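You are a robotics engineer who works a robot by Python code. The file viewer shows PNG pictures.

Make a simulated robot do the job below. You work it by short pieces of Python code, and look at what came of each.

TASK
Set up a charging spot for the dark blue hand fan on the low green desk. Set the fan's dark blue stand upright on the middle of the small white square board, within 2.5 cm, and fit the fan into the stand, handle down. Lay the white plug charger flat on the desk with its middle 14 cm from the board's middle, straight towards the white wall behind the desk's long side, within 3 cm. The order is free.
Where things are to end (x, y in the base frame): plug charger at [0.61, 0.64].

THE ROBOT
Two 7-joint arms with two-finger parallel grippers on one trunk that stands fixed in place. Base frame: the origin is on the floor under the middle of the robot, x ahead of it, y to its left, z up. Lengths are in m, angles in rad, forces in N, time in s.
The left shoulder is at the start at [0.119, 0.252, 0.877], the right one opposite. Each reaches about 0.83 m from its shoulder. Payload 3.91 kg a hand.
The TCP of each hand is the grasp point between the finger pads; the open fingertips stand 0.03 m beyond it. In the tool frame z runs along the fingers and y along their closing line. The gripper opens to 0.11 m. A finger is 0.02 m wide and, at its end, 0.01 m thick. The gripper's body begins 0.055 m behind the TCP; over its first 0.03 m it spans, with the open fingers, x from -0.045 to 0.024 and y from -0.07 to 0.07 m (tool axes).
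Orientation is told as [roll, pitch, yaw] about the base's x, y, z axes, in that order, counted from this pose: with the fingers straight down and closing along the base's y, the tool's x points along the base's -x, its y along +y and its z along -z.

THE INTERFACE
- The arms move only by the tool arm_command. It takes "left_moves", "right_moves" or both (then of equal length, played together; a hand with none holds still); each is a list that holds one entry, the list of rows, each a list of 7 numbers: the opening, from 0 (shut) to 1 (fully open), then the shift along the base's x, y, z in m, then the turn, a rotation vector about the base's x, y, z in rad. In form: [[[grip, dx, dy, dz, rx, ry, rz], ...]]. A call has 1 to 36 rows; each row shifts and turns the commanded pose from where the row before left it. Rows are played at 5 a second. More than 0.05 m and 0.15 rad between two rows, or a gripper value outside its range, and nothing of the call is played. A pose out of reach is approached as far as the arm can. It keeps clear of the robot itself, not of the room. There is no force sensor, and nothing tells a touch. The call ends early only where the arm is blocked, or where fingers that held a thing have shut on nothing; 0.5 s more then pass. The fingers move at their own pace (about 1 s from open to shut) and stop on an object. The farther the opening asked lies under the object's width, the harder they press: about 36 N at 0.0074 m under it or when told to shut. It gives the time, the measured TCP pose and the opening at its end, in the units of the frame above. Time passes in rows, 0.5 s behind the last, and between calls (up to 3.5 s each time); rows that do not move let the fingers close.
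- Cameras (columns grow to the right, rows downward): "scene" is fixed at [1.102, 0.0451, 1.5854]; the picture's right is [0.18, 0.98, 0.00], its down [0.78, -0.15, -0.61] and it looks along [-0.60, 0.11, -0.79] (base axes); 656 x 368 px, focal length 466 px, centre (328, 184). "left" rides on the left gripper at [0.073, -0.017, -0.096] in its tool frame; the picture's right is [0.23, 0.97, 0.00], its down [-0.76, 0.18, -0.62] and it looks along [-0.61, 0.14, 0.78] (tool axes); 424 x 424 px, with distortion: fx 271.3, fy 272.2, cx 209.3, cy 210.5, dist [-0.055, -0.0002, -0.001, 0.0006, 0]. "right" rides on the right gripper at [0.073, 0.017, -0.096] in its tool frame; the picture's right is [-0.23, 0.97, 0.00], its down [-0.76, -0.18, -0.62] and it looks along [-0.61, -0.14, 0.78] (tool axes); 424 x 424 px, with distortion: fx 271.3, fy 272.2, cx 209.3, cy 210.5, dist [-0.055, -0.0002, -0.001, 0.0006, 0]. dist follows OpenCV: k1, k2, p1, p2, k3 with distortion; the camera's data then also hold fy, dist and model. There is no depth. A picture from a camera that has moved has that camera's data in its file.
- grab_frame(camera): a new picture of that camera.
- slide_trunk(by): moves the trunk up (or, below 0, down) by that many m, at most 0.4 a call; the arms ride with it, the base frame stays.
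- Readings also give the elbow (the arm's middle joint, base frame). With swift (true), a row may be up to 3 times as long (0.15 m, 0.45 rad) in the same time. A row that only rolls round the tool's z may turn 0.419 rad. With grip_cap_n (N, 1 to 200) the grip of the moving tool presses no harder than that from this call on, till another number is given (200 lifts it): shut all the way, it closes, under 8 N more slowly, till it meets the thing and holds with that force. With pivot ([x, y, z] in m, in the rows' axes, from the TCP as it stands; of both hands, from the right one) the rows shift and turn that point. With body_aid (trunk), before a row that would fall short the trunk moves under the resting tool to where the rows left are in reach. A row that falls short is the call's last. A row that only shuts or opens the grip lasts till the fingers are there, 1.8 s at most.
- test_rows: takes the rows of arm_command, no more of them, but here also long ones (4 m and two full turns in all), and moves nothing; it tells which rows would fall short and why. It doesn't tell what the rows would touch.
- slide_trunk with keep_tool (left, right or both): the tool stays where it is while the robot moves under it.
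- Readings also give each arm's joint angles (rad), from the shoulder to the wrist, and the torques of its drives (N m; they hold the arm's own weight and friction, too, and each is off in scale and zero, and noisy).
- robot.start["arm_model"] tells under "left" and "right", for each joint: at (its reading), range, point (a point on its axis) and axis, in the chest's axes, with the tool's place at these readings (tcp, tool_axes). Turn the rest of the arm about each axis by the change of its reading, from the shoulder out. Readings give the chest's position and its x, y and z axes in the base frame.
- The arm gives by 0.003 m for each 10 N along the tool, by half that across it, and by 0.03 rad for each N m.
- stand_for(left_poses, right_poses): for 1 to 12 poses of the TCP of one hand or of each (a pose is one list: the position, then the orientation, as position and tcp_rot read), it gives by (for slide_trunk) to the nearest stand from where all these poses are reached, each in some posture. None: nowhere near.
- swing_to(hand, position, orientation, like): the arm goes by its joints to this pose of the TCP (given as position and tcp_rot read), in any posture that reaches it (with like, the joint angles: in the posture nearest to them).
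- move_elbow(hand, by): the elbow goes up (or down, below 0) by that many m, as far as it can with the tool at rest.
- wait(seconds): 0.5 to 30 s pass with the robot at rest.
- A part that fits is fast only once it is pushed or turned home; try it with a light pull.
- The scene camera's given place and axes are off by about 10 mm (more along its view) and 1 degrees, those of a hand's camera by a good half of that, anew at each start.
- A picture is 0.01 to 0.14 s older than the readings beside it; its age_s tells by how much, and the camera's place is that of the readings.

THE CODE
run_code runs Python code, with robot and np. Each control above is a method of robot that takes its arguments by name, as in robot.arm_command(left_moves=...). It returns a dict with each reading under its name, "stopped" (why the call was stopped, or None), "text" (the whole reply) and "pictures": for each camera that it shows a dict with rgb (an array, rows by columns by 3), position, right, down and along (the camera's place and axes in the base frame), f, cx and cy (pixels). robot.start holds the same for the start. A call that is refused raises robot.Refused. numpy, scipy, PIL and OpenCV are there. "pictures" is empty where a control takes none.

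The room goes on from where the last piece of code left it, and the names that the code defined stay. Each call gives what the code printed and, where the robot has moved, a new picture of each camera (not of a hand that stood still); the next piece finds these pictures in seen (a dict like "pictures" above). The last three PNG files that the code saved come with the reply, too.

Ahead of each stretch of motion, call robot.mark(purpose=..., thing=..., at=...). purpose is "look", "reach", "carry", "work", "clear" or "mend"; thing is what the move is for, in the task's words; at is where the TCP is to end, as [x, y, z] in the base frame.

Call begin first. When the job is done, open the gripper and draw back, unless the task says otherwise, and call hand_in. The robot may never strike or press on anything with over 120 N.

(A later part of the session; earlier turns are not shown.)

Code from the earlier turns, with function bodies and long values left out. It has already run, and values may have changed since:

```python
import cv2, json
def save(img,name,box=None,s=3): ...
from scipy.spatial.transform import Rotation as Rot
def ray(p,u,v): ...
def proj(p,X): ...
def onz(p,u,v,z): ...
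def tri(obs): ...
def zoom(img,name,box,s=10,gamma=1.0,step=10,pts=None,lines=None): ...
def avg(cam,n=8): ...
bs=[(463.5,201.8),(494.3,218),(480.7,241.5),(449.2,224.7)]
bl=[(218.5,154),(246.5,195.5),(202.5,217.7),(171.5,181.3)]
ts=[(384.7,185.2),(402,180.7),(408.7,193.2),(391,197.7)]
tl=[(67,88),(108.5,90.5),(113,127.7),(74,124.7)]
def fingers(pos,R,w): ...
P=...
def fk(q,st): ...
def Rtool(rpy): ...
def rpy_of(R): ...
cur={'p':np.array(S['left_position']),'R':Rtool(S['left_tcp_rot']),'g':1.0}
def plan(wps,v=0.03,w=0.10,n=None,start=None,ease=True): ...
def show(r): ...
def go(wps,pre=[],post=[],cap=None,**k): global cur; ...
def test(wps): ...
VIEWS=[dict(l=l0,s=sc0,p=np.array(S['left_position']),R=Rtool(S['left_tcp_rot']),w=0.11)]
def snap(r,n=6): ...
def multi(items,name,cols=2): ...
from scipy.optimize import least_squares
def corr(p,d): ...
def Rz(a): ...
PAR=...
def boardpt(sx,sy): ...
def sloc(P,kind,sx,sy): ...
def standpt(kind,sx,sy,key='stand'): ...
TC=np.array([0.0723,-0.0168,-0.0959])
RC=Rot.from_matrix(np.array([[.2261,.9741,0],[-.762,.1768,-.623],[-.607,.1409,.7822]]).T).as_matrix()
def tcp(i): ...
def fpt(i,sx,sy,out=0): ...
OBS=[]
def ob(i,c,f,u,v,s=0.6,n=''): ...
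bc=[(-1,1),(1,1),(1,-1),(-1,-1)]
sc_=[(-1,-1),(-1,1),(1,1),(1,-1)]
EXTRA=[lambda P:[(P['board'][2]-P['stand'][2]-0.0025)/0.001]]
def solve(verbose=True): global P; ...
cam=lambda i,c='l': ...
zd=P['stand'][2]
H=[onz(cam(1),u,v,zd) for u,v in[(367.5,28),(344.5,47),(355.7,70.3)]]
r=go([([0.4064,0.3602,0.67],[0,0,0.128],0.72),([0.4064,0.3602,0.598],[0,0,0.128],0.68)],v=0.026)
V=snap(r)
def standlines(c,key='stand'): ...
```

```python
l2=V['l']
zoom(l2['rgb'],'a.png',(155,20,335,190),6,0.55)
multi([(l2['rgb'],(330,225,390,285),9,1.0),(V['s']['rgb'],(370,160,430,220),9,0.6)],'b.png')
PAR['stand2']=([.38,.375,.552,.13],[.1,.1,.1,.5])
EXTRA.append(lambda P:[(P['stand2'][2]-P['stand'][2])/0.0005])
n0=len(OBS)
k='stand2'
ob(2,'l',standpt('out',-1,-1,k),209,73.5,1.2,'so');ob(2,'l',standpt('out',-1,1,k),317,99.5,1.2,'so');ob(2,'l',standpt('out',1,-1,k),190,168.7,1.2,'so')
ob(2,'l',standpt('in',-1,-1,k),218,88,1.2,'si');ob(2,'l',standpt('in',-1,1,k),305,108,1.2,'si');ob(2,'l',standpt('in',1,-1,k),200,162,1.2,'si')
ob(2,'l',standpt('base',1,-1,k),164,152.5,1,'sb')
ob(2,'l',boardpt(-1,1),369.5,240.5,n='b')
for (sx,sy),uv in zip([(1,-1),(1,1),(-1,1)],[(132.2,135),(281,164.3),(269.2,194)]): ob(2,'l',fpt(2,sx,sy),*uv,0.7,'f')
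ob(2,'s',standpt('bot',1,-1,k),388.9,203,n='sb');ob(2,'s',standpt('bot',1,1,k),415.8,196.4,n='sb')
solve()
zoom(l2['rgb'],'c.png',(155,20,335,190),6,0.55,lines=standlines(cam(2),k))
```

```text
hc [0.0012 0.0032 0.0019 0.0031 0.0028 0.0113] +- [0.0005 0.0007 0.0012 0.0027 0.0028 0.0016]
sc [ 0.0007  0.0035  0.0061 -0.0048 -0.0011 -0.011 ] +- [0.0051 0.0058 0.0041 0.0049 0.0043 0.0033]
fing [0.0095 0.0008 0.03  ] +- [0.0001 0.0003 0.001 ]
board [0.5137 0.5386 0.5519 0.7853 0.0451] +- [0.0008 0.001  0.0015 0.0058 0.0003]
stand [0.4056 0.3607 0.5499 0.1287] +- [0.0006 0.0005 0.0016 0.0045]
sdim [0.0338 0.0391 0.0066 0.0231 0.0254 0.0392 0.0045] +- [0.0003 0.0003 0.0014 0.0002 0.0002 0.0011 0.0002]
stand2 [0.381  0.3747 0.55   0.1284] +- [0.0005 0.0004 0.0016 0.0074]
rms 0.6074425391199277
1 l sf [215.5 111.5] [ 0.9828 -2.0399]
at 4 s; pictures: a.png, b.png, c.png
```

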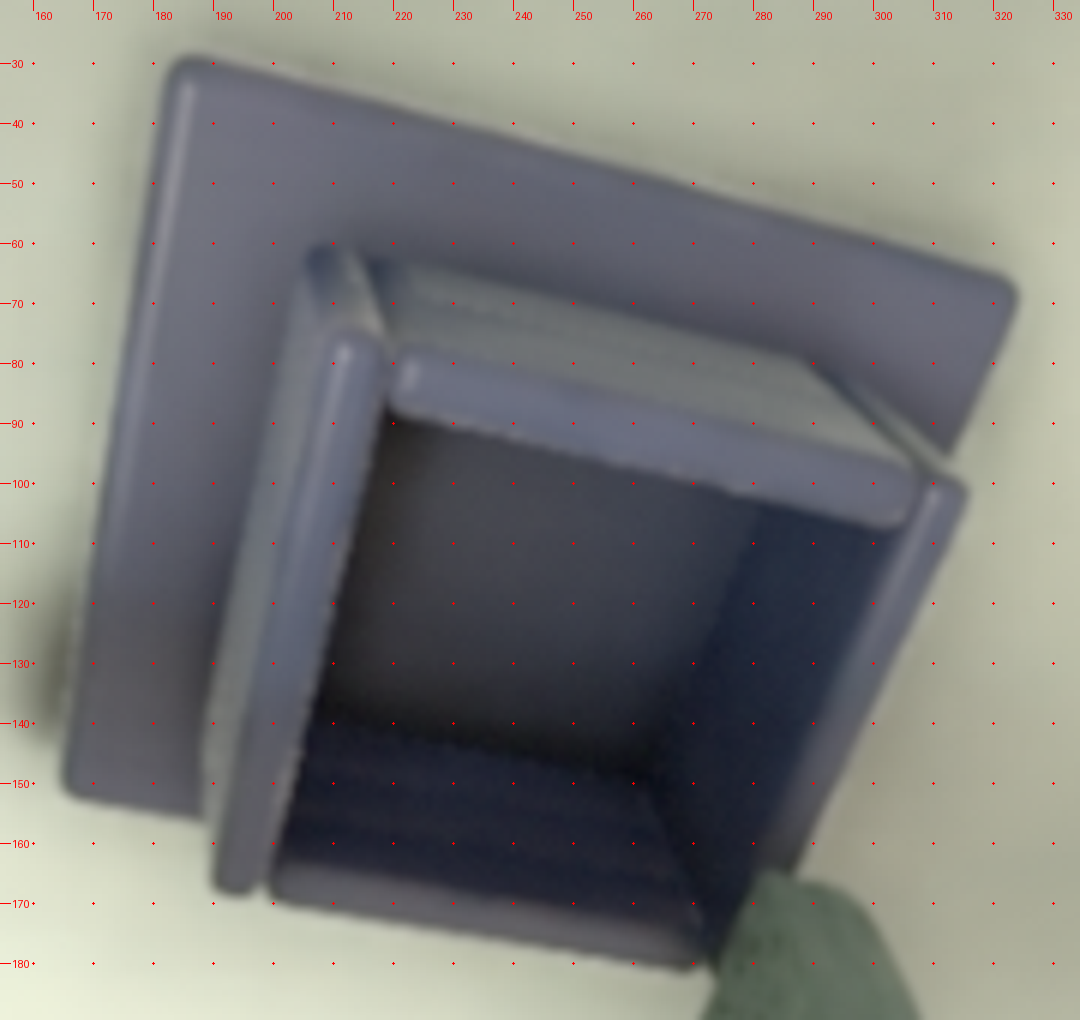

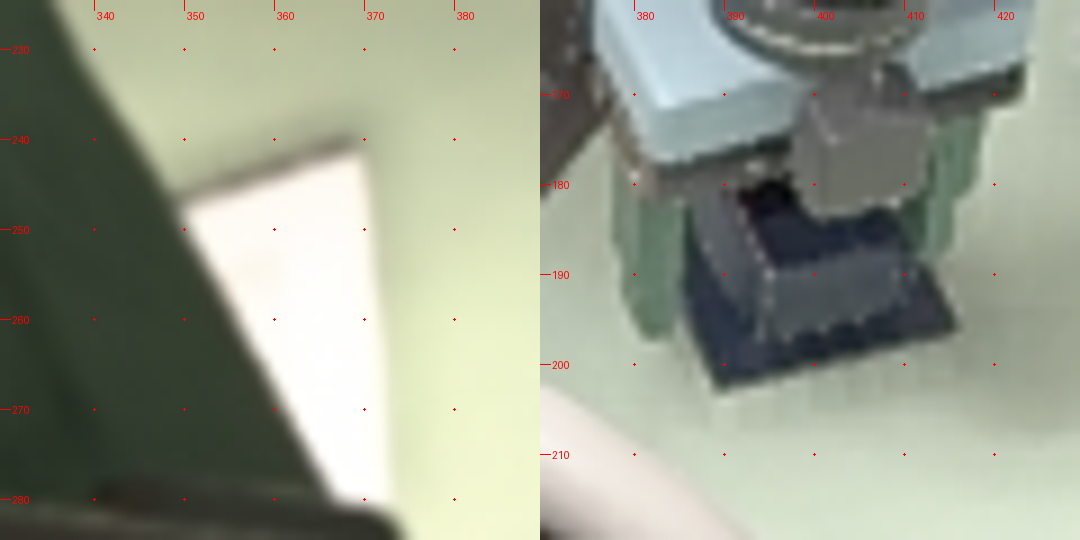

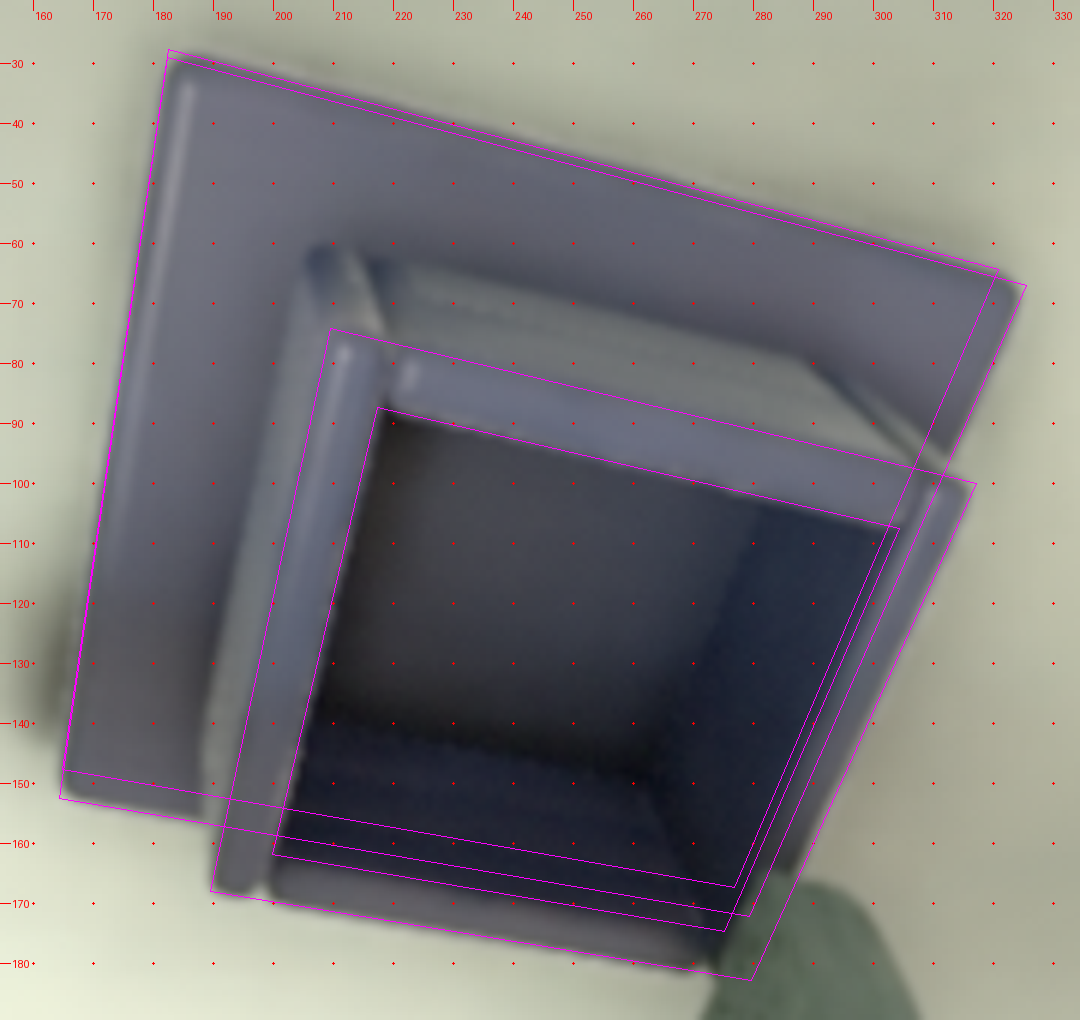

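```python
robot.mark(purpose='mend',thing="fan's dark blue stand",at=[0.381,0.3747,0.632])
r=go([([0.4064,0.3602,0.63],[0,0,0.128],0.68),([0.394,0.3675,0.638],[0,0,0.128],0.70),([0.381,0.3747,0.632],[0,0,0.128],0.72)],v=0.018)
V=snap(r);i=len(VIEWS)-1
zoom(V['l']['rgb'],'a.png',(100,30,320,240),5,0.6,step=10,lines=standlines(cam(i),'stand2'))
```

```text
stopped None
time 6.0
left_position [0.3816, 0.3759, 0.6305]
left_tcp_rot [0.0, 0.002, 0.132]
left_gripper_width 0.0791
left_joint angles [0.333, 2.171, -0.096, 2.377, 1.602, -0.799, 1.023]
left_joint torques [10.52, 7.67, 2.66, -1.62, -0.23, -0.01, -0.1]
left_elbow [0.2188, 0.5261, 1.0358]
chest position [0.1031, -0.0002, 0.8906]
cmd [0.381  0.3747 0.632 ] [0.    0.    0.128]
view 3
at 6 s; pictures: scene, left, a.png
```

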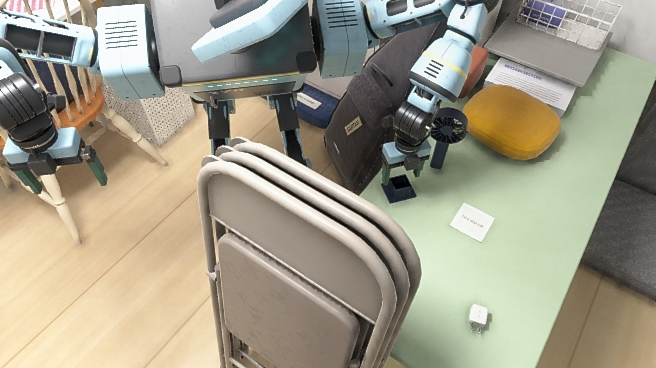

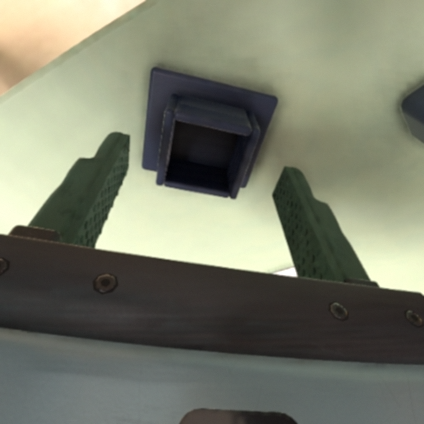

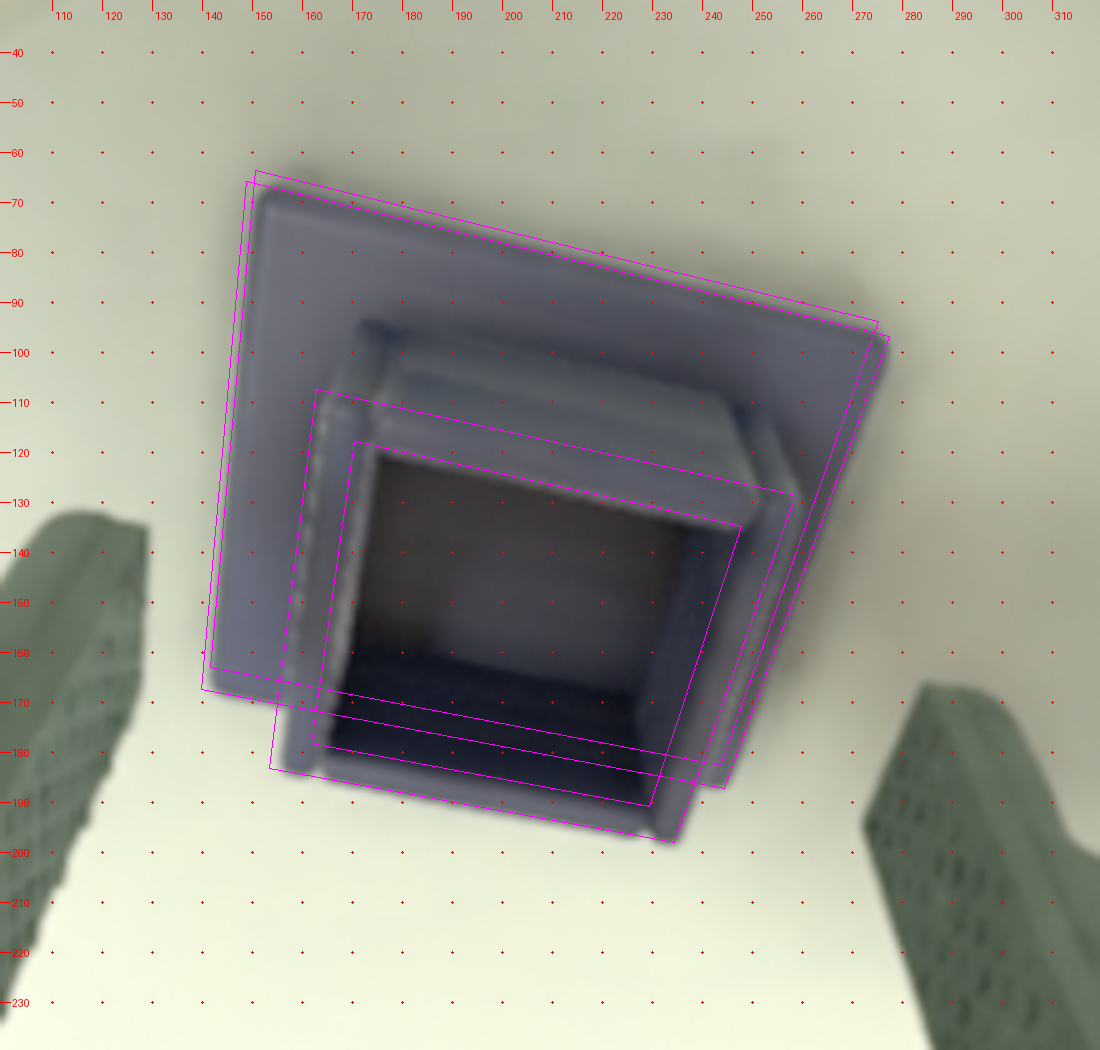

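```python
robot.mark(purpose='reach',thing="fan's dark blue stand",at=[0.381,0.375,0.597])
r=go([([0.381,0.375,0.597],[0,0,0.127],0.68)],v=0.018,post=[[0,0,0,0,0,0,0]],cap=25)
V=snap(r);i=len(VIEWS)-1
zoom(V['l']['rgb'],'a.png',(100,60,320,270),5,0.6,step=10,lines=standlines(cam(i),'stand2'))
zoom(VIEWS[3]['l']['rgb'],'b.png',(370,65,424,155),10,0.6)
```

```text
stopped None
time 8.7
left_position [0.3801, 0.3754, 0.5966]
left_tcp_rot [0.0, 0.001, 0.125]
left_gripper_width 0.0513
left_joint angles [0.175, 2.149, -0.049, 2.349, 1.468, -0.756, 1.103]
left_joint torques [10.32, 7.87, 2.22, -0.37, -0.15, -0.04, -0.06]
left_elbow [0.2415, 0.5307, 1.0139]
chest position [0.1031, -0.0002, 0.8906]
cmd [0.381 0.375 0.597] [0.    0.    0.127]
view 4
at 9 s; pictures: scene, left, a.png, b.png
```

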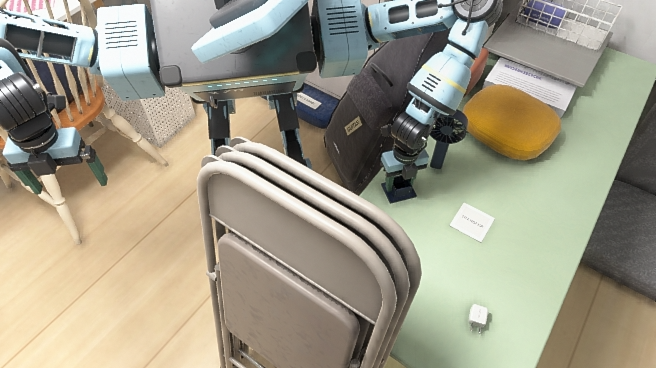

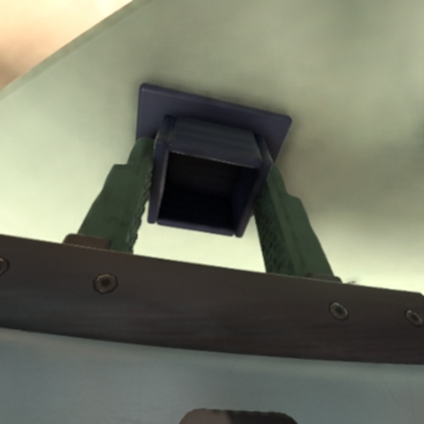

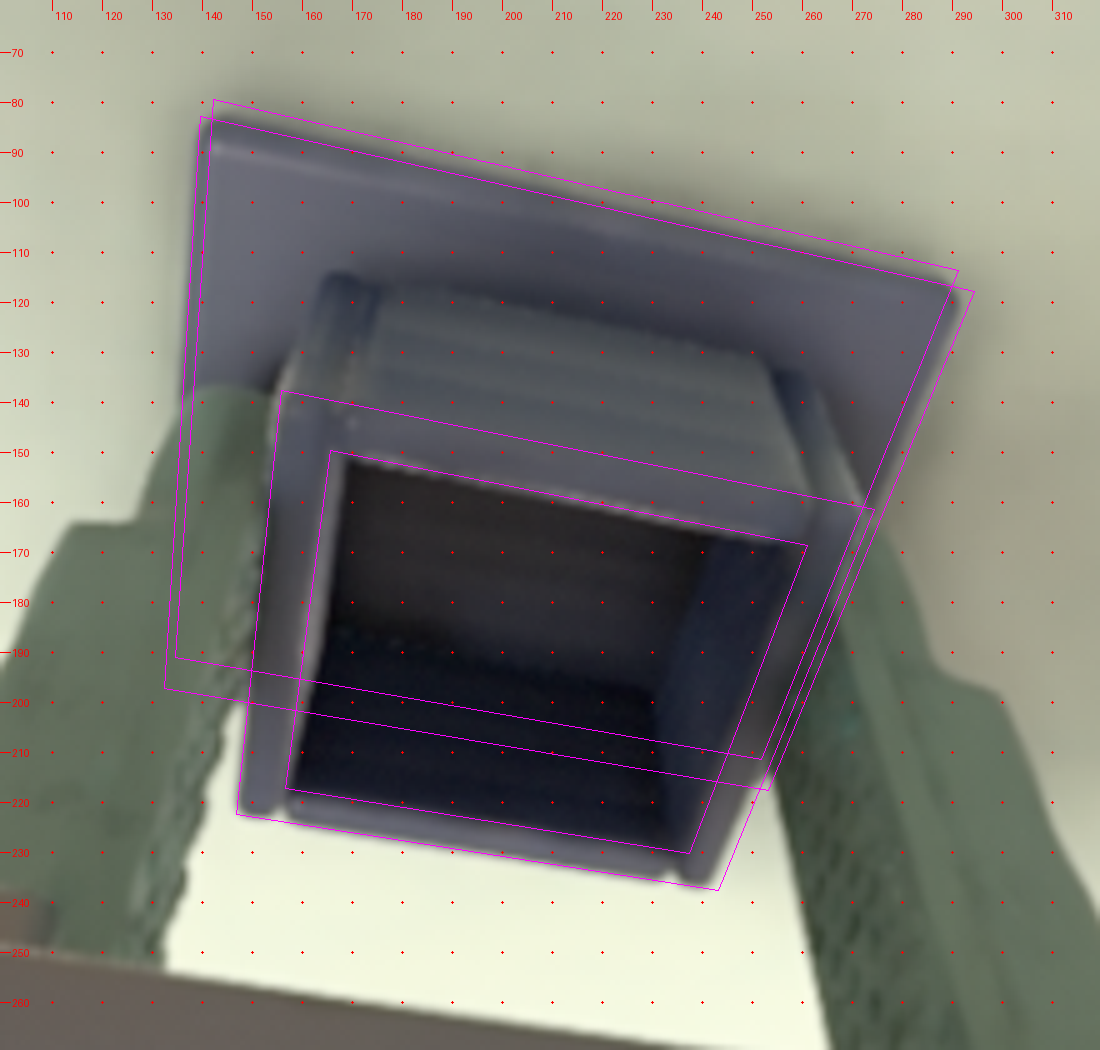

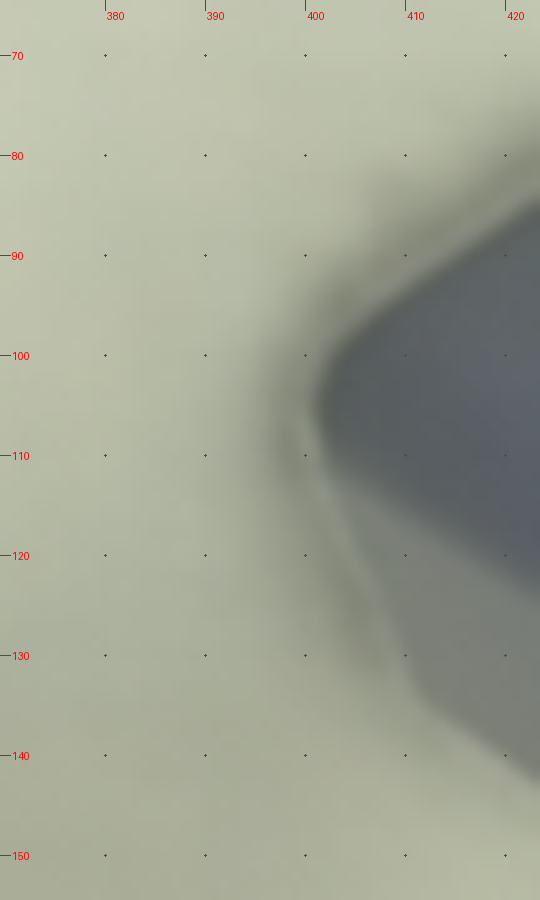

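```python
robot.mark(purpose='carry',thing="fan's dark blue stand",at=[0.5137,0.5386,0.600])
r=go([([0.387,0.377,0.63],[0,0,0.10],0),([0.455,0.44,0.655],[0,0,-0.28],0),([0.508,0.528,0.64],[0,0,-0.74],0),([0.5137,0.5386,0.618],[0,0,-0.785],0)],v=0.026,w=0.11)
V=snap(r);i=len(VIEWS)-1
def boardlines(c): return [proj(c,np.array([boardpt(*s)(P) for s in bc+bc[:1]]))]
zoom(V['l']['rgb'],'a.png',(90,30,330,270),4,0.7,step=20,lines=boardlines(cam(i)))
zoom(V['s']['rgb'],'b.png',(410,90,560,260),6,0.8,lines=boardlines(cam(i,'s')),pts=proj(cam(i,'s'),V['l']['position']))
```

```text
stopped None
time 11.8
left_position [0.5143, 0.5409, 0.6172]
left_tcp_rot [-0.002, 0.001, -0.788]
left_gripper_width 0.0513
left_joint angles [-0.058, 2.023, 0.257, 1.574, 1.939, -1.009, -0.656]
left_joint torques [14.35, 8.83, 3.59, -3.85, -0.2, 0.0, -0.08]
left_elbow [0.2471, 0.5482, 0.9598]
chest position [0.1031, -0.0001, 0.8906]
cmd [0.5137 0.5386 0.618 ] [ 0.     0.    -0.785]
view 5
at 12 s; pictures: scene, left, a.png, b.png
```

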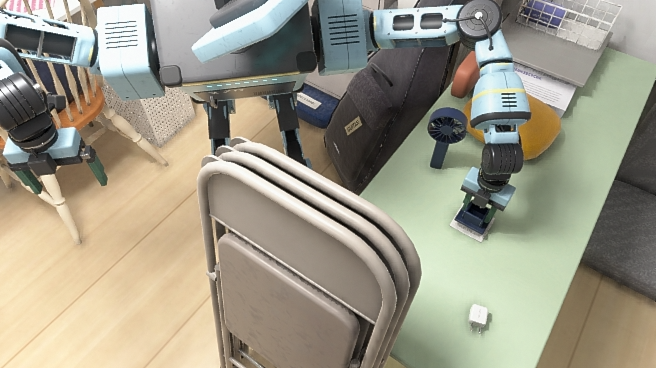

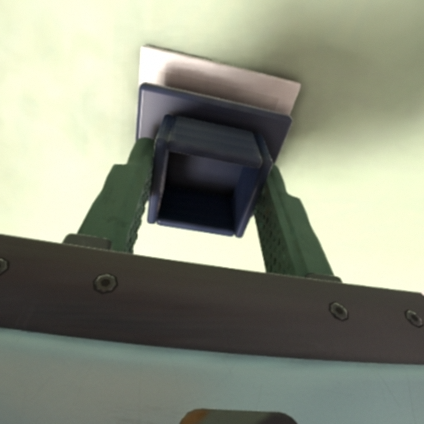

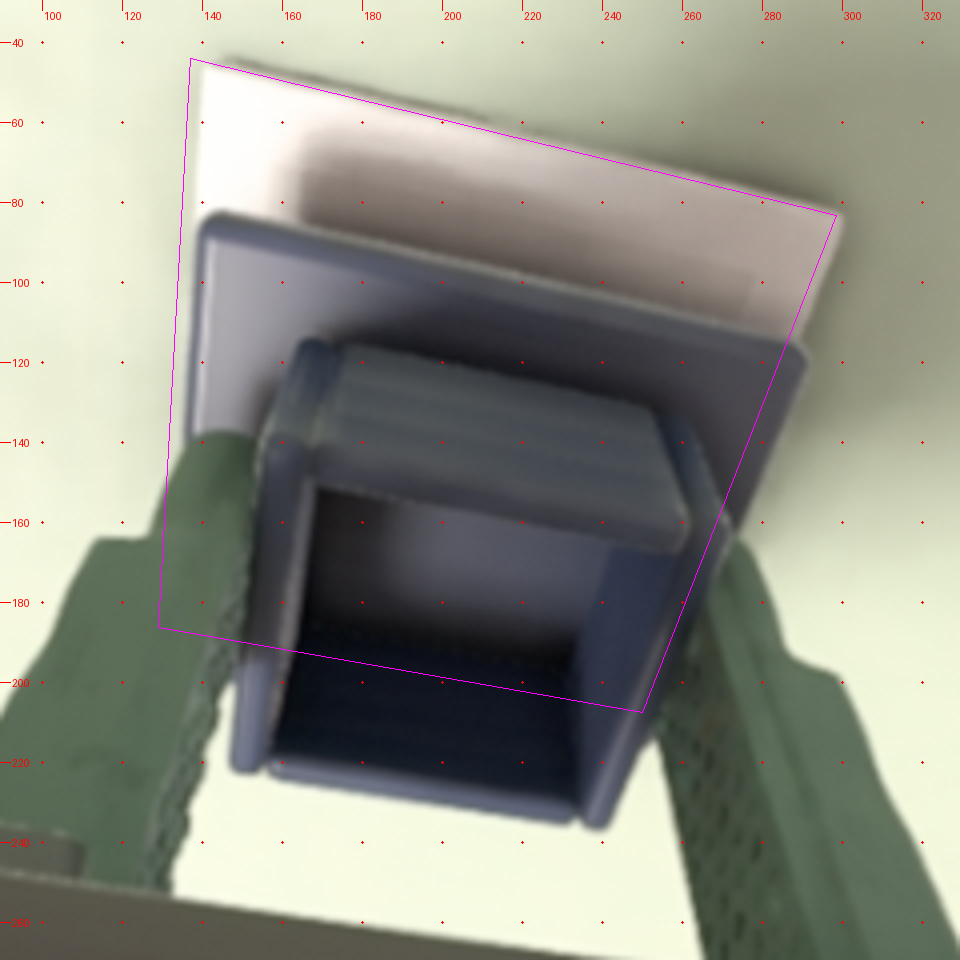

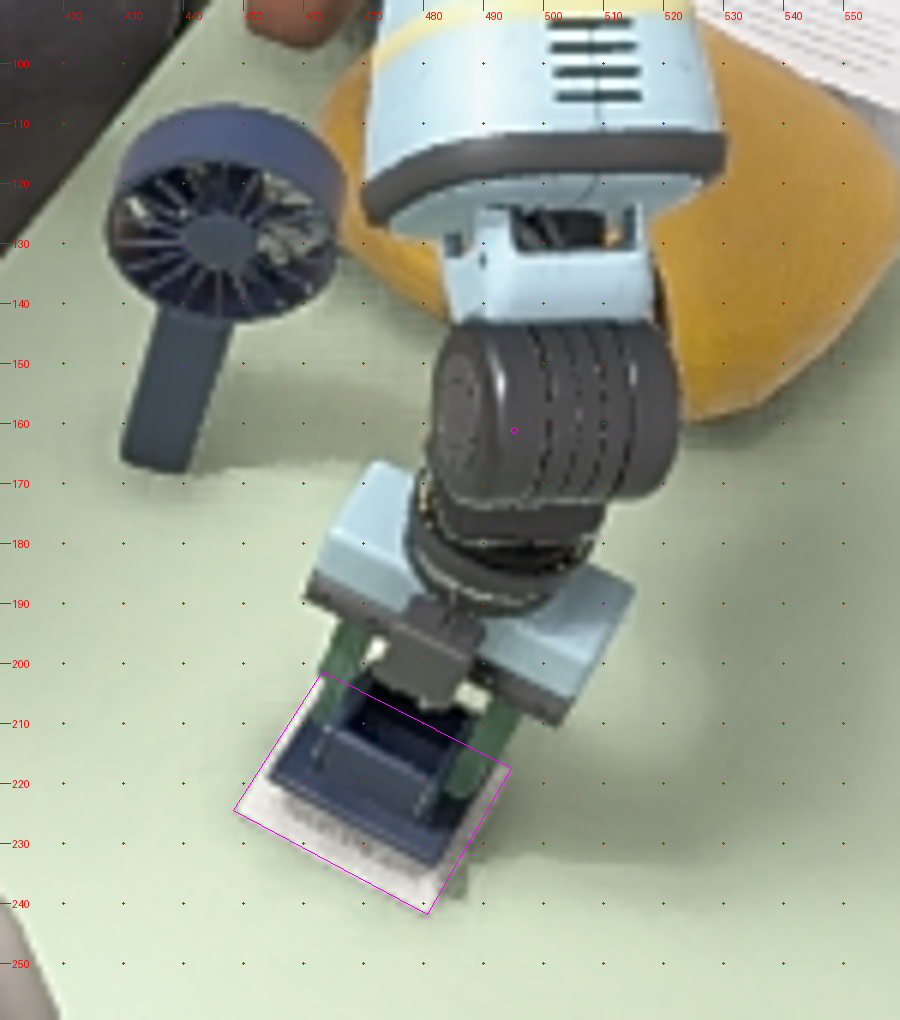

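```python
r=go([([0.5142,0.5392,0.599],[0,0,-0.785],0)],v=0.01)
V=snap(r,3)
if r['stopped'] is None and abs(r['left_position'][2]-0.599)<0.004:
    robot.mark(purpose='clear',thing="fan's dark blue stand",at=[0.5142,0.5392,0.655])
    cur['g']=0.7
    r=go([([0.5142,0.5392,0.655],[0,0,-0.785],0.7)],pre=[[0.7,0,0,0,0,0,0]],v=0.025)
    V=snap(r);i=len(VIEWS)-1
    zoom(V['l']['rgb'],'a.png',(125,25,305,200),6,0.7,step=10)
    zoom(VIEWS[5]['l']['rgb'],'b.png',(125,25,315,130),6,1.0,step=10)
    zoom(V['s']['rgb'],'c.png',(440,170,520,250),12,0.8)
```

```text
stopped None
time 12.9
left_position [0.5152, 0.5393, 0.6016]
left_tcp_rot [0.0, 0.003, -0.788]
left_gripper_width 0.0513
left_joint angles [-0.119, 2.033, 0.272, 1.56, 1.939, -0.965, -0.653]
left_joint torques [13.09, 7.37, 2.99, -2.16, -0.12, -0.03, -0.07]
left_elbow [0.253, 0.5466, 0.9559]
chest position [0.1029, -0.0003, 0.8907]
cmd [0.5142 0.5392 0.599 ] [ 0.     0.    -0.785]
view 6
stopped None
time 14.9
left_position [0.5144, 0.5381, 0.6557]
left_tcp_rot [0.0, 0.001, -0.788]
left_gripper_width 0.0774
left_joint angles [0.08, 2.025, 0.211, 1.599, 1.955, -1.089, -0.654]
left_joint torques [12.68, 9.84, 4.3, -4.59, -0.06, -0.06, -0.08]
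left_elbow [0.2345, 0.547, 0.9772]
chest position [0.1037, -0.0003, 0.8881]
cmd [0.5142 0.5392 0.655 ] [ 0.     0.    -0.785]
view 7
at 15 s; pictures: scene, left, a.png, b.png, c.png
```

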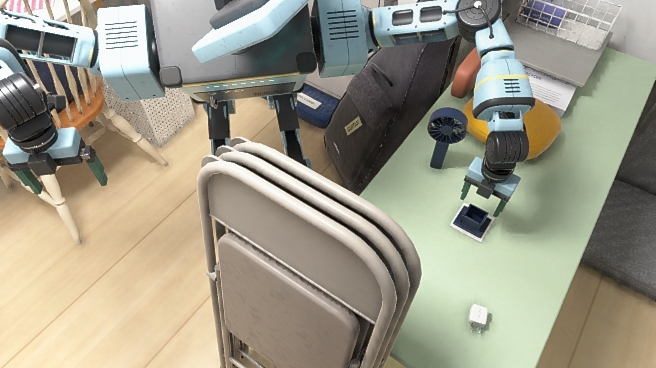

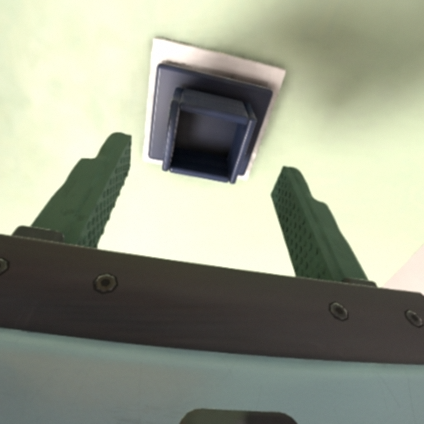

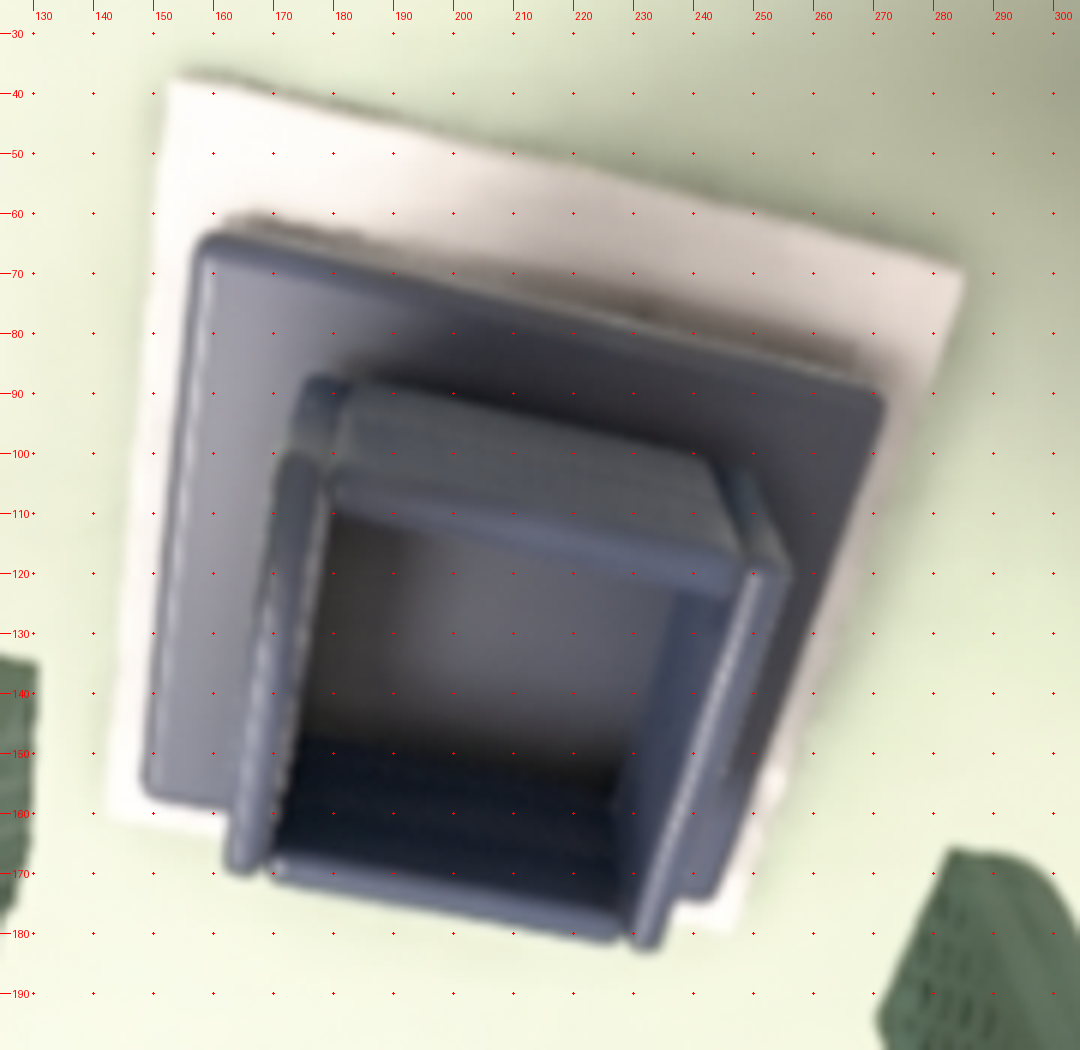

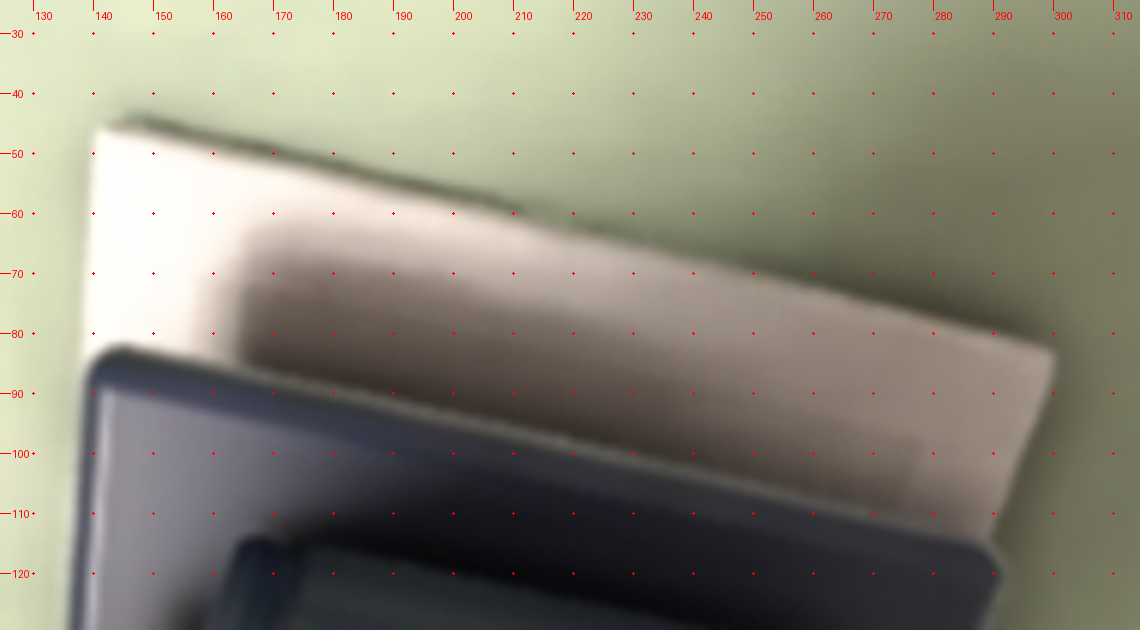

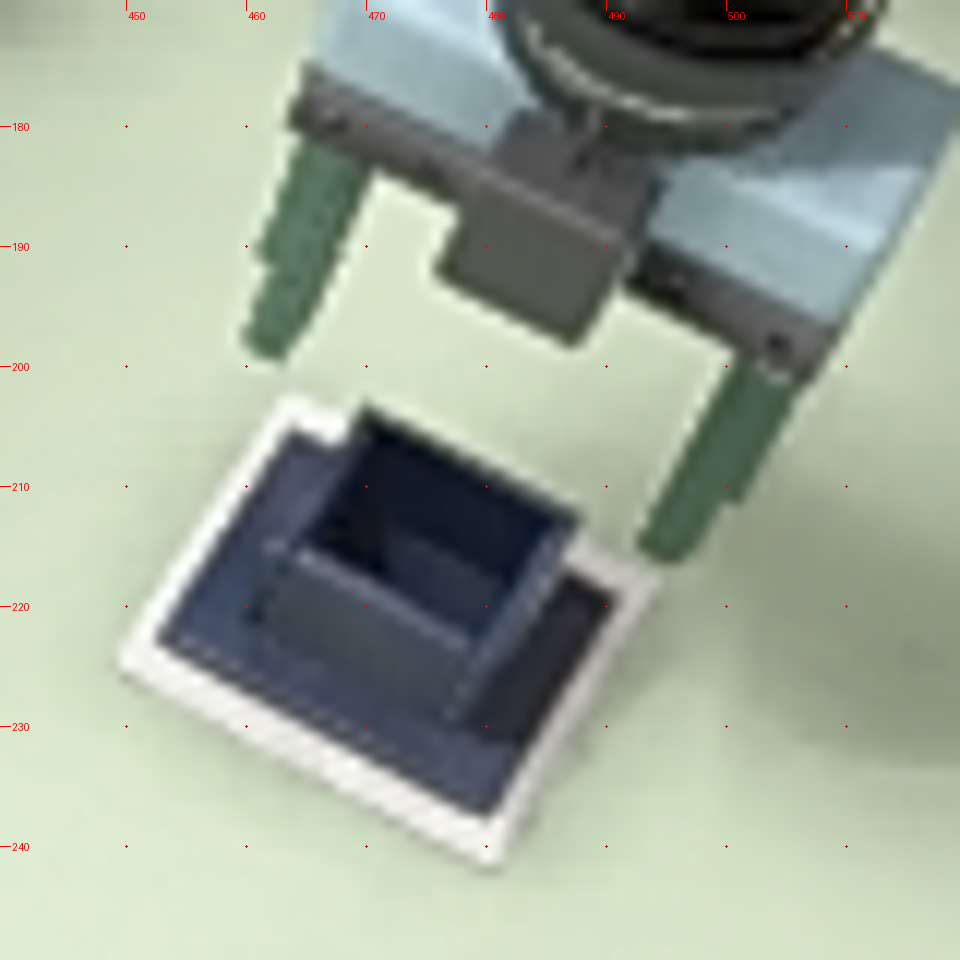

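```python
EXTRA[0]=lambda P:[(P['board'][2]-P['stand'][2]-0.004)/0.001]
PAR['stand3']=([.515,.539,.555,-.785],[.1,.1,.1,.5]);k='stand3'
EXTRA.append(lambda P:[(P['stand3'][2]-P['board'][2])/0.0005])
ob(5,'l',boardpt(-1,1),139.8,45,1,'b');ob(5,'l',boardpt(1,1),300.7,83.3,1,'b')
for s_,uv in zip(bc,[(152.3,37),(285.7,69.8),(246.7,180.3),(141.8,161.3)]):ob(7,'l',boardpt(*s_),*uv,0.8,'b')
for s_,uv in zip(sc_,[(171,99),(256.3,118.5),(234.3,183.7),(161.5,169.8)]):ob(7,'l',standpt('out',*s_,k),*uv,1,'so')
for s_,uv in zip(sc_,[(178,109),(246.5,124.5),(229,177.5),(169,166)]):ob(7,'l',standpt('in',*s_,k),*uv,1,'si')
ob(7,'l',standpt('bot',-1,-1,k),157.7,62,1,'sb');ob(7,'l',standpt('base',-1,1,k),273,91,1,'sb');ob(7,'l',standpt('base',1,1,k),243.3,175.3,1,'sb');ob(7,'l',standpt('base',1,-1,k),147.5,157.3,1,'sb')
for s_,uv in zip(sc_,[(469.5,202.7),(488,212.2),(479.8,224.2),(461.5,214.7)]):ob(7,'s',standpt('out',*s_,k),*uv,.6,'so')
ob(7,'s',standpt('bot',1,-1,k),452.2,222.9,n='sb');ob(7,'s',standpt('bot',1,1,k),480,238,n='sb');ob(7,'s',standpt('base',-1,1,k),491.2,219,n='sb');ob(7,'s',standpt('base',-1,-1,k),463.5,204.8,n='sb')
ob(7,'s',fpt(7,-1,1),492.4,215.3,n='f');ob(7,'s',fpt(7,-1,-1),462.9,200,n='f')
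k='stand2'
ob(3,'l',standpt('bot',-1,-1,k),151.7,66,1,'sb');ob(3,'l',standpt('base',-1,1,k),278,97.5,1,'sb');ob(3,'l',standpt('base',1,1,k),245,187.7,1,'sb');ob(3,'l',standpt('base',1,-1,k),141.3,168.3,1,'sb')
ob(3,'l',standpt('out',1,1,k),235.3,198.7,1,'so');ob(3,'l',standpt('out',1,-1,k),155.3,184,1,'so');ob(3,'l',standpt('out',-1,1,k),260.3,129,1,'so')
solve()
zd=P['stand'][2]
for h in(0.024,0.028):
    C=np.array([onz(cam(7,'s'),u,v,zd+h) for u,v in[(472.3,302.7),(487.3,307),(485.2,324),(469.8,319.3)]]);print(h,C.mean(0),[round(np.linalg.norm(C[i]-C[(i+1)%4]),4) for i in range(4)],[np.degrees(np.arctan2(*(C[(i+1)%4]-C[i])[[1,0]])) for i in range(4)])
multi([(VIEWS[0]['s']['rgb'],(455,290,505,345),10,1.5),(VIEWS[7]['s']['rgb'],(455,290,505,345),10,1.5)],'a.png')
for pitch in(-.45,-.5,-.55,-.6,-.65):
    Rg=Rtool([0,pitch,-.51]);tip=np.array([*C.mean(0)[:2],zd+0.010])+0.004*np.array([np.cos(-.51),np.sin(-.51),0]);pg=tip-0.03*Rg[:,2]
    print(pitch,pg,np.linalg.norm(pg-0.19*Rg[:,2]-np.array([.118,.252,.876])),test([(pg-0.05*Rg[:,2]+[0,0,.02],[0,pitch,-.51],.7),(pg,[0,pitch,-.51],.7)]))
```

```text
hc [0.0011 0.0026 0.002  0.0002 0.0029 0.0127] +- [0.0003 0.0007 0.0011 0.0019 0.0016 0.0015]
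sc [-0.0009  0.0026  0.0014 -0.0068 -0.0002 -0.0129] +- [0.0047 0.0055 0.0033 0.0045 0.004  0.0026]
fing [0.0095 0.0008 0.0303] +- [0.0001 0.0003 0.001 ]
board [0.5152 0.5393 0.5517 0.7856 0.0451] +- [0.0004 0.0003 0.0012 0.0036 0.0002]
stand [0.4063 0.361  0.5483 0.1277] +- [0.0005 0.0004 0.0013 0.0044]
sdim [0.0338 0.0393 0.0072 0.0235 0.0256 0.0394 0.0045] +- [0.0002 0.0002 0.0009 0.0002 0.0002 0.0008 0.0002]
stand2 [0.3817 0.3754 0.5482 0.1286] +- [0.0004 0.0003 0.0013 0.0047]
stand3 [ 0.5173  0.5371  0.552  -0.7905] +- [0.0003 0.0003 0.0013 0.0052]
rms 0.6517725675700649
1 l sf [215.5 111.5] [ 0.8667 -1.7431]
2 l b [369.5 240.5] [-1.028   1.3838]
0.024 [0.7644 0.4567 0.5723] [np.float64(0.0339), np.float64(0.0417), np.float64(0.0341), np.float64(0.0412)] [np.float64(62.48924076754515), np.float64(-28.031222535024135), np.float64(-118.23001272373946), np.float64(151.68787229489558)]
0.028 [0.7658 0.4551 0.5763] [np.float64(0.0337), np.float64(0.0415), np.float64(0.0339), np.float64(0.0411)] [np.float64(62.48924076754511), np.float64(-28.03122253502409), np.float64(-118.23001272373959), np.float64(151.6878722948956)]
-0.45 [0.7579 0.4595 0.5853] 0.6309534826273897 every row is in reach
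-0.5 [0.7567 0.4602 0.5846] 0.6261795408910455 every row is in reach
-0.55 [0.7556 0.4608 0.5838] 0.6218150168803104 every row is in reach
-0.6 [0.7545 0.4614 0.583 ] 0.6178796039848636 every row is in reach
-0.65 [0.7534 0.462  0.5821] 0.6143914721682947 every row is in reach
at 15 s; pictures: scene, a.png
```

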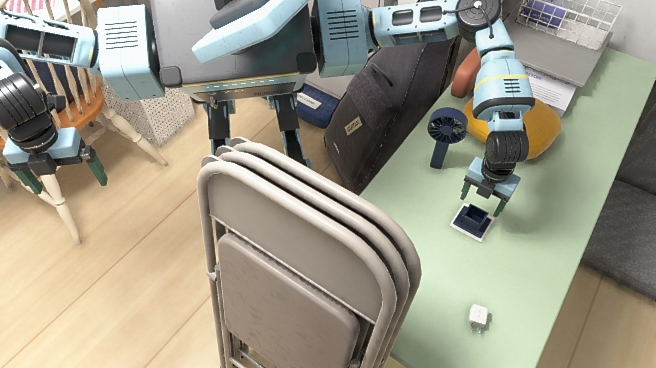

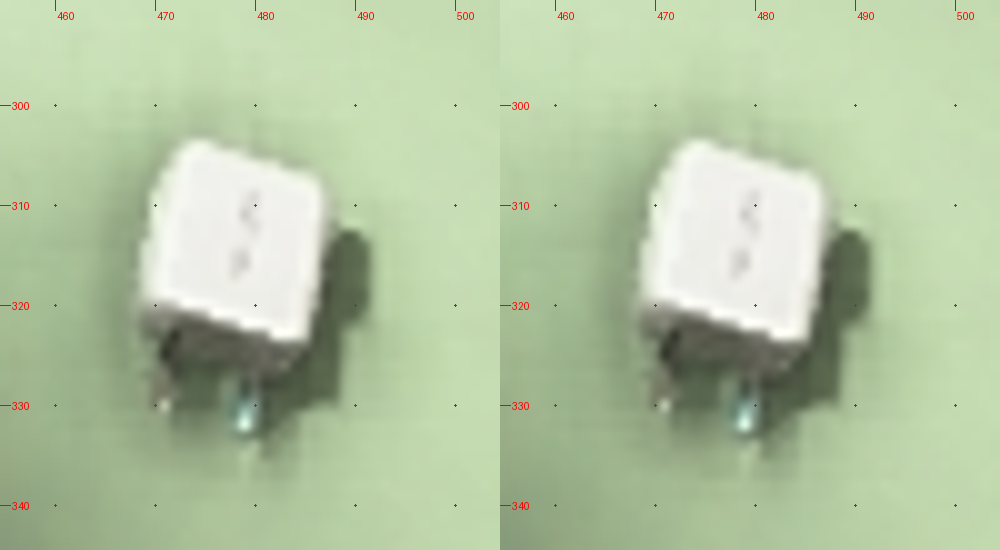

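```python
from scipy.spatial import ConvexHull
from scipy import ndimage as ndi
# fan params: x,y,z0,yaw(normal),hc,Rr,T,hw,ht
def fanpts(F):
    x,y,z0,a,hc,Rr,T,hw,ht=F[:9];th=np.linspace(0,2*np.pi,72,endpoint=False)
    head=np.concatenate([np.c_[np.full(72,s*T/2),Rr*np.cos(th),hc+Rr*np.sin(th)] for s in(-1,1)])
    rc=0.005;cs=[]
    for sx,sy,a0 in[(1,1,0),(-1,1,.5),(-1,-1,1),(1,-1,1.5)]:
        for t in np.linspace(0,.5,5):cs.append([sx*(ht/2-rc)+rc*np.cos((a0+t)*np.pi),sy*(hw/2-rc)+rc*np.sin((a0+t)*np.pi)])
    cs=np.array(cs);han=np.concatenate([np.c_[cs,np.full(20,z)] for z in(0.002,hc-Rr+.004)])
    return [q@Rz(a).T+[x,y,z0] for q in(head,han)]
def sdist(c,parts,uv):
    return np.min([(np.c_[uv,np.ones(len(uv))]@ConvexHull(proj(c,q)).equations.T).max(1) for q in parts],0)
def outl(c,parts):
    L=[]
    for q in parts:
        p=proj(c,q);h=ConvexHull(p).vertices;L.append(p[np.r_[h,h[0]]])
    return L
def contour(img,box,seed,excl=lambda u,v:False):
    a=np.asarray(img,float)[box[1]:box[3],box[0]:box[2]];a=cv2.resize(a,None,fx=4,fy=4,interpolation=cv2.INTER_CUBIC)
    m=((a[...,2]>a[...,1]-4)|(a[...,1]<105));m=ndi.binary_fill_holes(m);lab,_=ndi.label(m)
    m=(lab==lab[(seed[1]-box[1])*4,(seed[0]-box[0])*4]).astype(np.uint8)
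    c=max(cv2.findContours(m,cv2.RETR_EXTERNAL,cv2.CHAIN_APPROX_NONE)[0],key=len)[:,0].astype(float)
    g=ndi.gaussian_filter(a[...,1],1.5);out=[]
    for j in range(0,len(c),8):
        t=c[(j+6)%len(c)]-c[j-6];n=np.array([t[1],-t[0]])/(np.linalg.norm(t)+1e-9)
        if min(c[j])<10 or c[j][0]>m.shape[1]-10 or c[j][1]>m.shape[0]-10:continue
        ss=np.linspace(-8,8,65);pr=ndi.map_coordinates(g,(c[j]+ss[:,None]*n)[:,::-1].T,order=1)
        q=c[j]+ss[np.abs(np.gradient(ndi.gaussian_filter1d(pr,3))).argmax()]*n;q=(q+.5)/4-.5+box[:2]
        if not excl(*q):out.append(q)
    return np.array(out)
FO=[(0,'l',contour(VIEWS[0]['l']['rgb'],(150,0,300,152),(195,55),lambda u,v:u>212 and v<58)),
    (0,'s',contour(VIEWS[5]['s']['rgb'],(424,103,470,175),(437,155),lambda u,v:(u<433 and v<118) or u>467.5)),
    (1,'l',contour(VIEWS[1]['l']['rgb'],(335,15,424,125),(380,60),lambda u,v:u>405))]
def ffit(FO,F0,sg):
    F0=np.array(F0);sg=np.array(sg)
    def res(F):return np.concatenate([(F-F0)/sg]+[sdist(cam(i,c),fanpts(F),uv)/0.7 for i,c,uv in FO])
    o=least_squares(res,F0,x_scale=0.001,loss='soft_l1');print('rms',np.sqrt((o.fun**2).mean()));return o.x
FAN=ffit(FO,[.313,.505,.549,-.5,.155,.052,.036,.033,.028],[.1,.1,.0003,.5,.05,.05,.05,.01,.01]);print(FAN)
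multi([(VIEWS[0]['l']['rgb'],(150,0,300,152),4,0.7,dict(step=50,lines=outl(cam(0),fanpts(FAN)))),(VIEWS[5]['s']['rgb'],(410,100,485,175),8,0.7,dict(lines=outl(cam(0,'s'),fanpts(FAN)))),(VIEWS[1]['l']['rgb'],(324,15,424,115),6,0.7,dict(lines=outl(cam(1),fanpts(FAN)))),(VIEWS[3]['l']['rgb'],(324,65,424,165),6,0.7,dict(lines=[proj(cam(3),fanpts(FAN)[1][:20])]))],'a.png')
def simq(rows,r):
    q=np.array(r['left_joint angles'],float);_,p,R=fk(q,r);Q=[]
    for row in rows:
        for _ in range(3):
            p=p+np.array(row[1:4])/3;R=Rot.from_rotvec(np.array(row[4:7])/3).as_matrix()@R
            for it in range(3):
                _,p0,R0_=fk(q,r);J=np.zeros((6,7))
                for j in range(7):
                    dq=q.copy();dq[j]+=1e-4;_,p1,R1=fk(dq,r);J[:,j]=np.r_[p1-p0,Rot.from_matrix(R1@R0_.T).as_rotvec()]/1e-4
                e=np.r_[p-p0,Rot.from_matrix(R@R0_.T).as_rotvec()];q=q+J.T@np.linalg.solve(J@J.T+1e-5*np.eye(6),e)
        Q.append(q.copy())
    return Q
def clear(q,r,pts):
    J=fk(q,r)[0];d=[]
    for a,b in[(J[1],J[3]),(J[3],J[4]),(J[4],J[5])]:
        t=np.clip((pts-a)@(b-a)/((b-a)@(b-a)),0,1);d.append(np.linalg.norm(pts-a-t[:,None]*(b-a),axis=1).min())
    return np.array(d),J[3]
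head=fanpts(FAN)[0]
for yawp in(-0.49,0,0.3):
    rows,_=plan([([.734,.472,.63],[0,-.5,-.49],.6),([.756,.46,.585],[0,-.5,-.49],.6),([.74,.47,.64],[0,-.5,-.49],.6),([.6,.64,.64],[0,-.5,yawp],.6),([.6,.64,.585],[0,-.5,yawp],.6)])
    Q=simq(rows,r);D=np.array([clear(q,r,head)[0] for q in Q]);print(yawp,D.min(1),clear(Q[-1],r,head),Q[-1])
```

```text
rms 1.341220570886905
[ 0.3135  0.5048  0.5526 -0.4834  0.1596  0.0489  0.0314  0.034   0.0288]
-0.49 [0.1664 0.1709 0.1743 0.1752 0.1725 0.1667 0.1604 0.1524 0.1459 0.1317
 0.1291 0.1446 0.1504 0.1498 0.1484 0.1461 0.1446 0.1432 0.1434 0.1438
 0.1353 0.121  0.1145] (array([0.1223, 0.1145, 0.1222]), array([0.2699, 0.5496, 0.8755])) [-0.682   1.9743  0.7797  0.9116  2.5762 -0.8445 -1.1853]
0 [0.1664 0.1709 0.1743 0.1752 0.1725 0.1667 0.1604 0.1524 0.1459 0.1317
 0.1291 0.1446 0.1506 0.1532 0.1565 0.1582 0.1573 0.1559 0.156  0.1564
 0.1475 0.1337 0.128 ] (array([0.1553, 0.1332, 0.128 ]), array([0.2582, 0.5532, 0.9096])) [-0.3929  1.9725  0.4266  1.1902  2.3015 -0.5033 -0.4081]
0.3 [0.1664 0.1708 0.1743 0.1752 0.1729 0.1671 0.1609 0.1532 0.1468 0.1336
 0.128  0.1418 0.1505 0.1535 0.16   0.1647 0.1665 0.1653 0.1645 0.1643
 0.1642 0.1544 0.1403 0.1345] (array([0.1775, 0.1507, 0.1345]), array([0.2859, 0.5324, 0.9444])) [-0.2691  2.1281  0.117   1.2848  2.2212 -0.3271  0.1222]
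at 15 s; pictures: a.png
```

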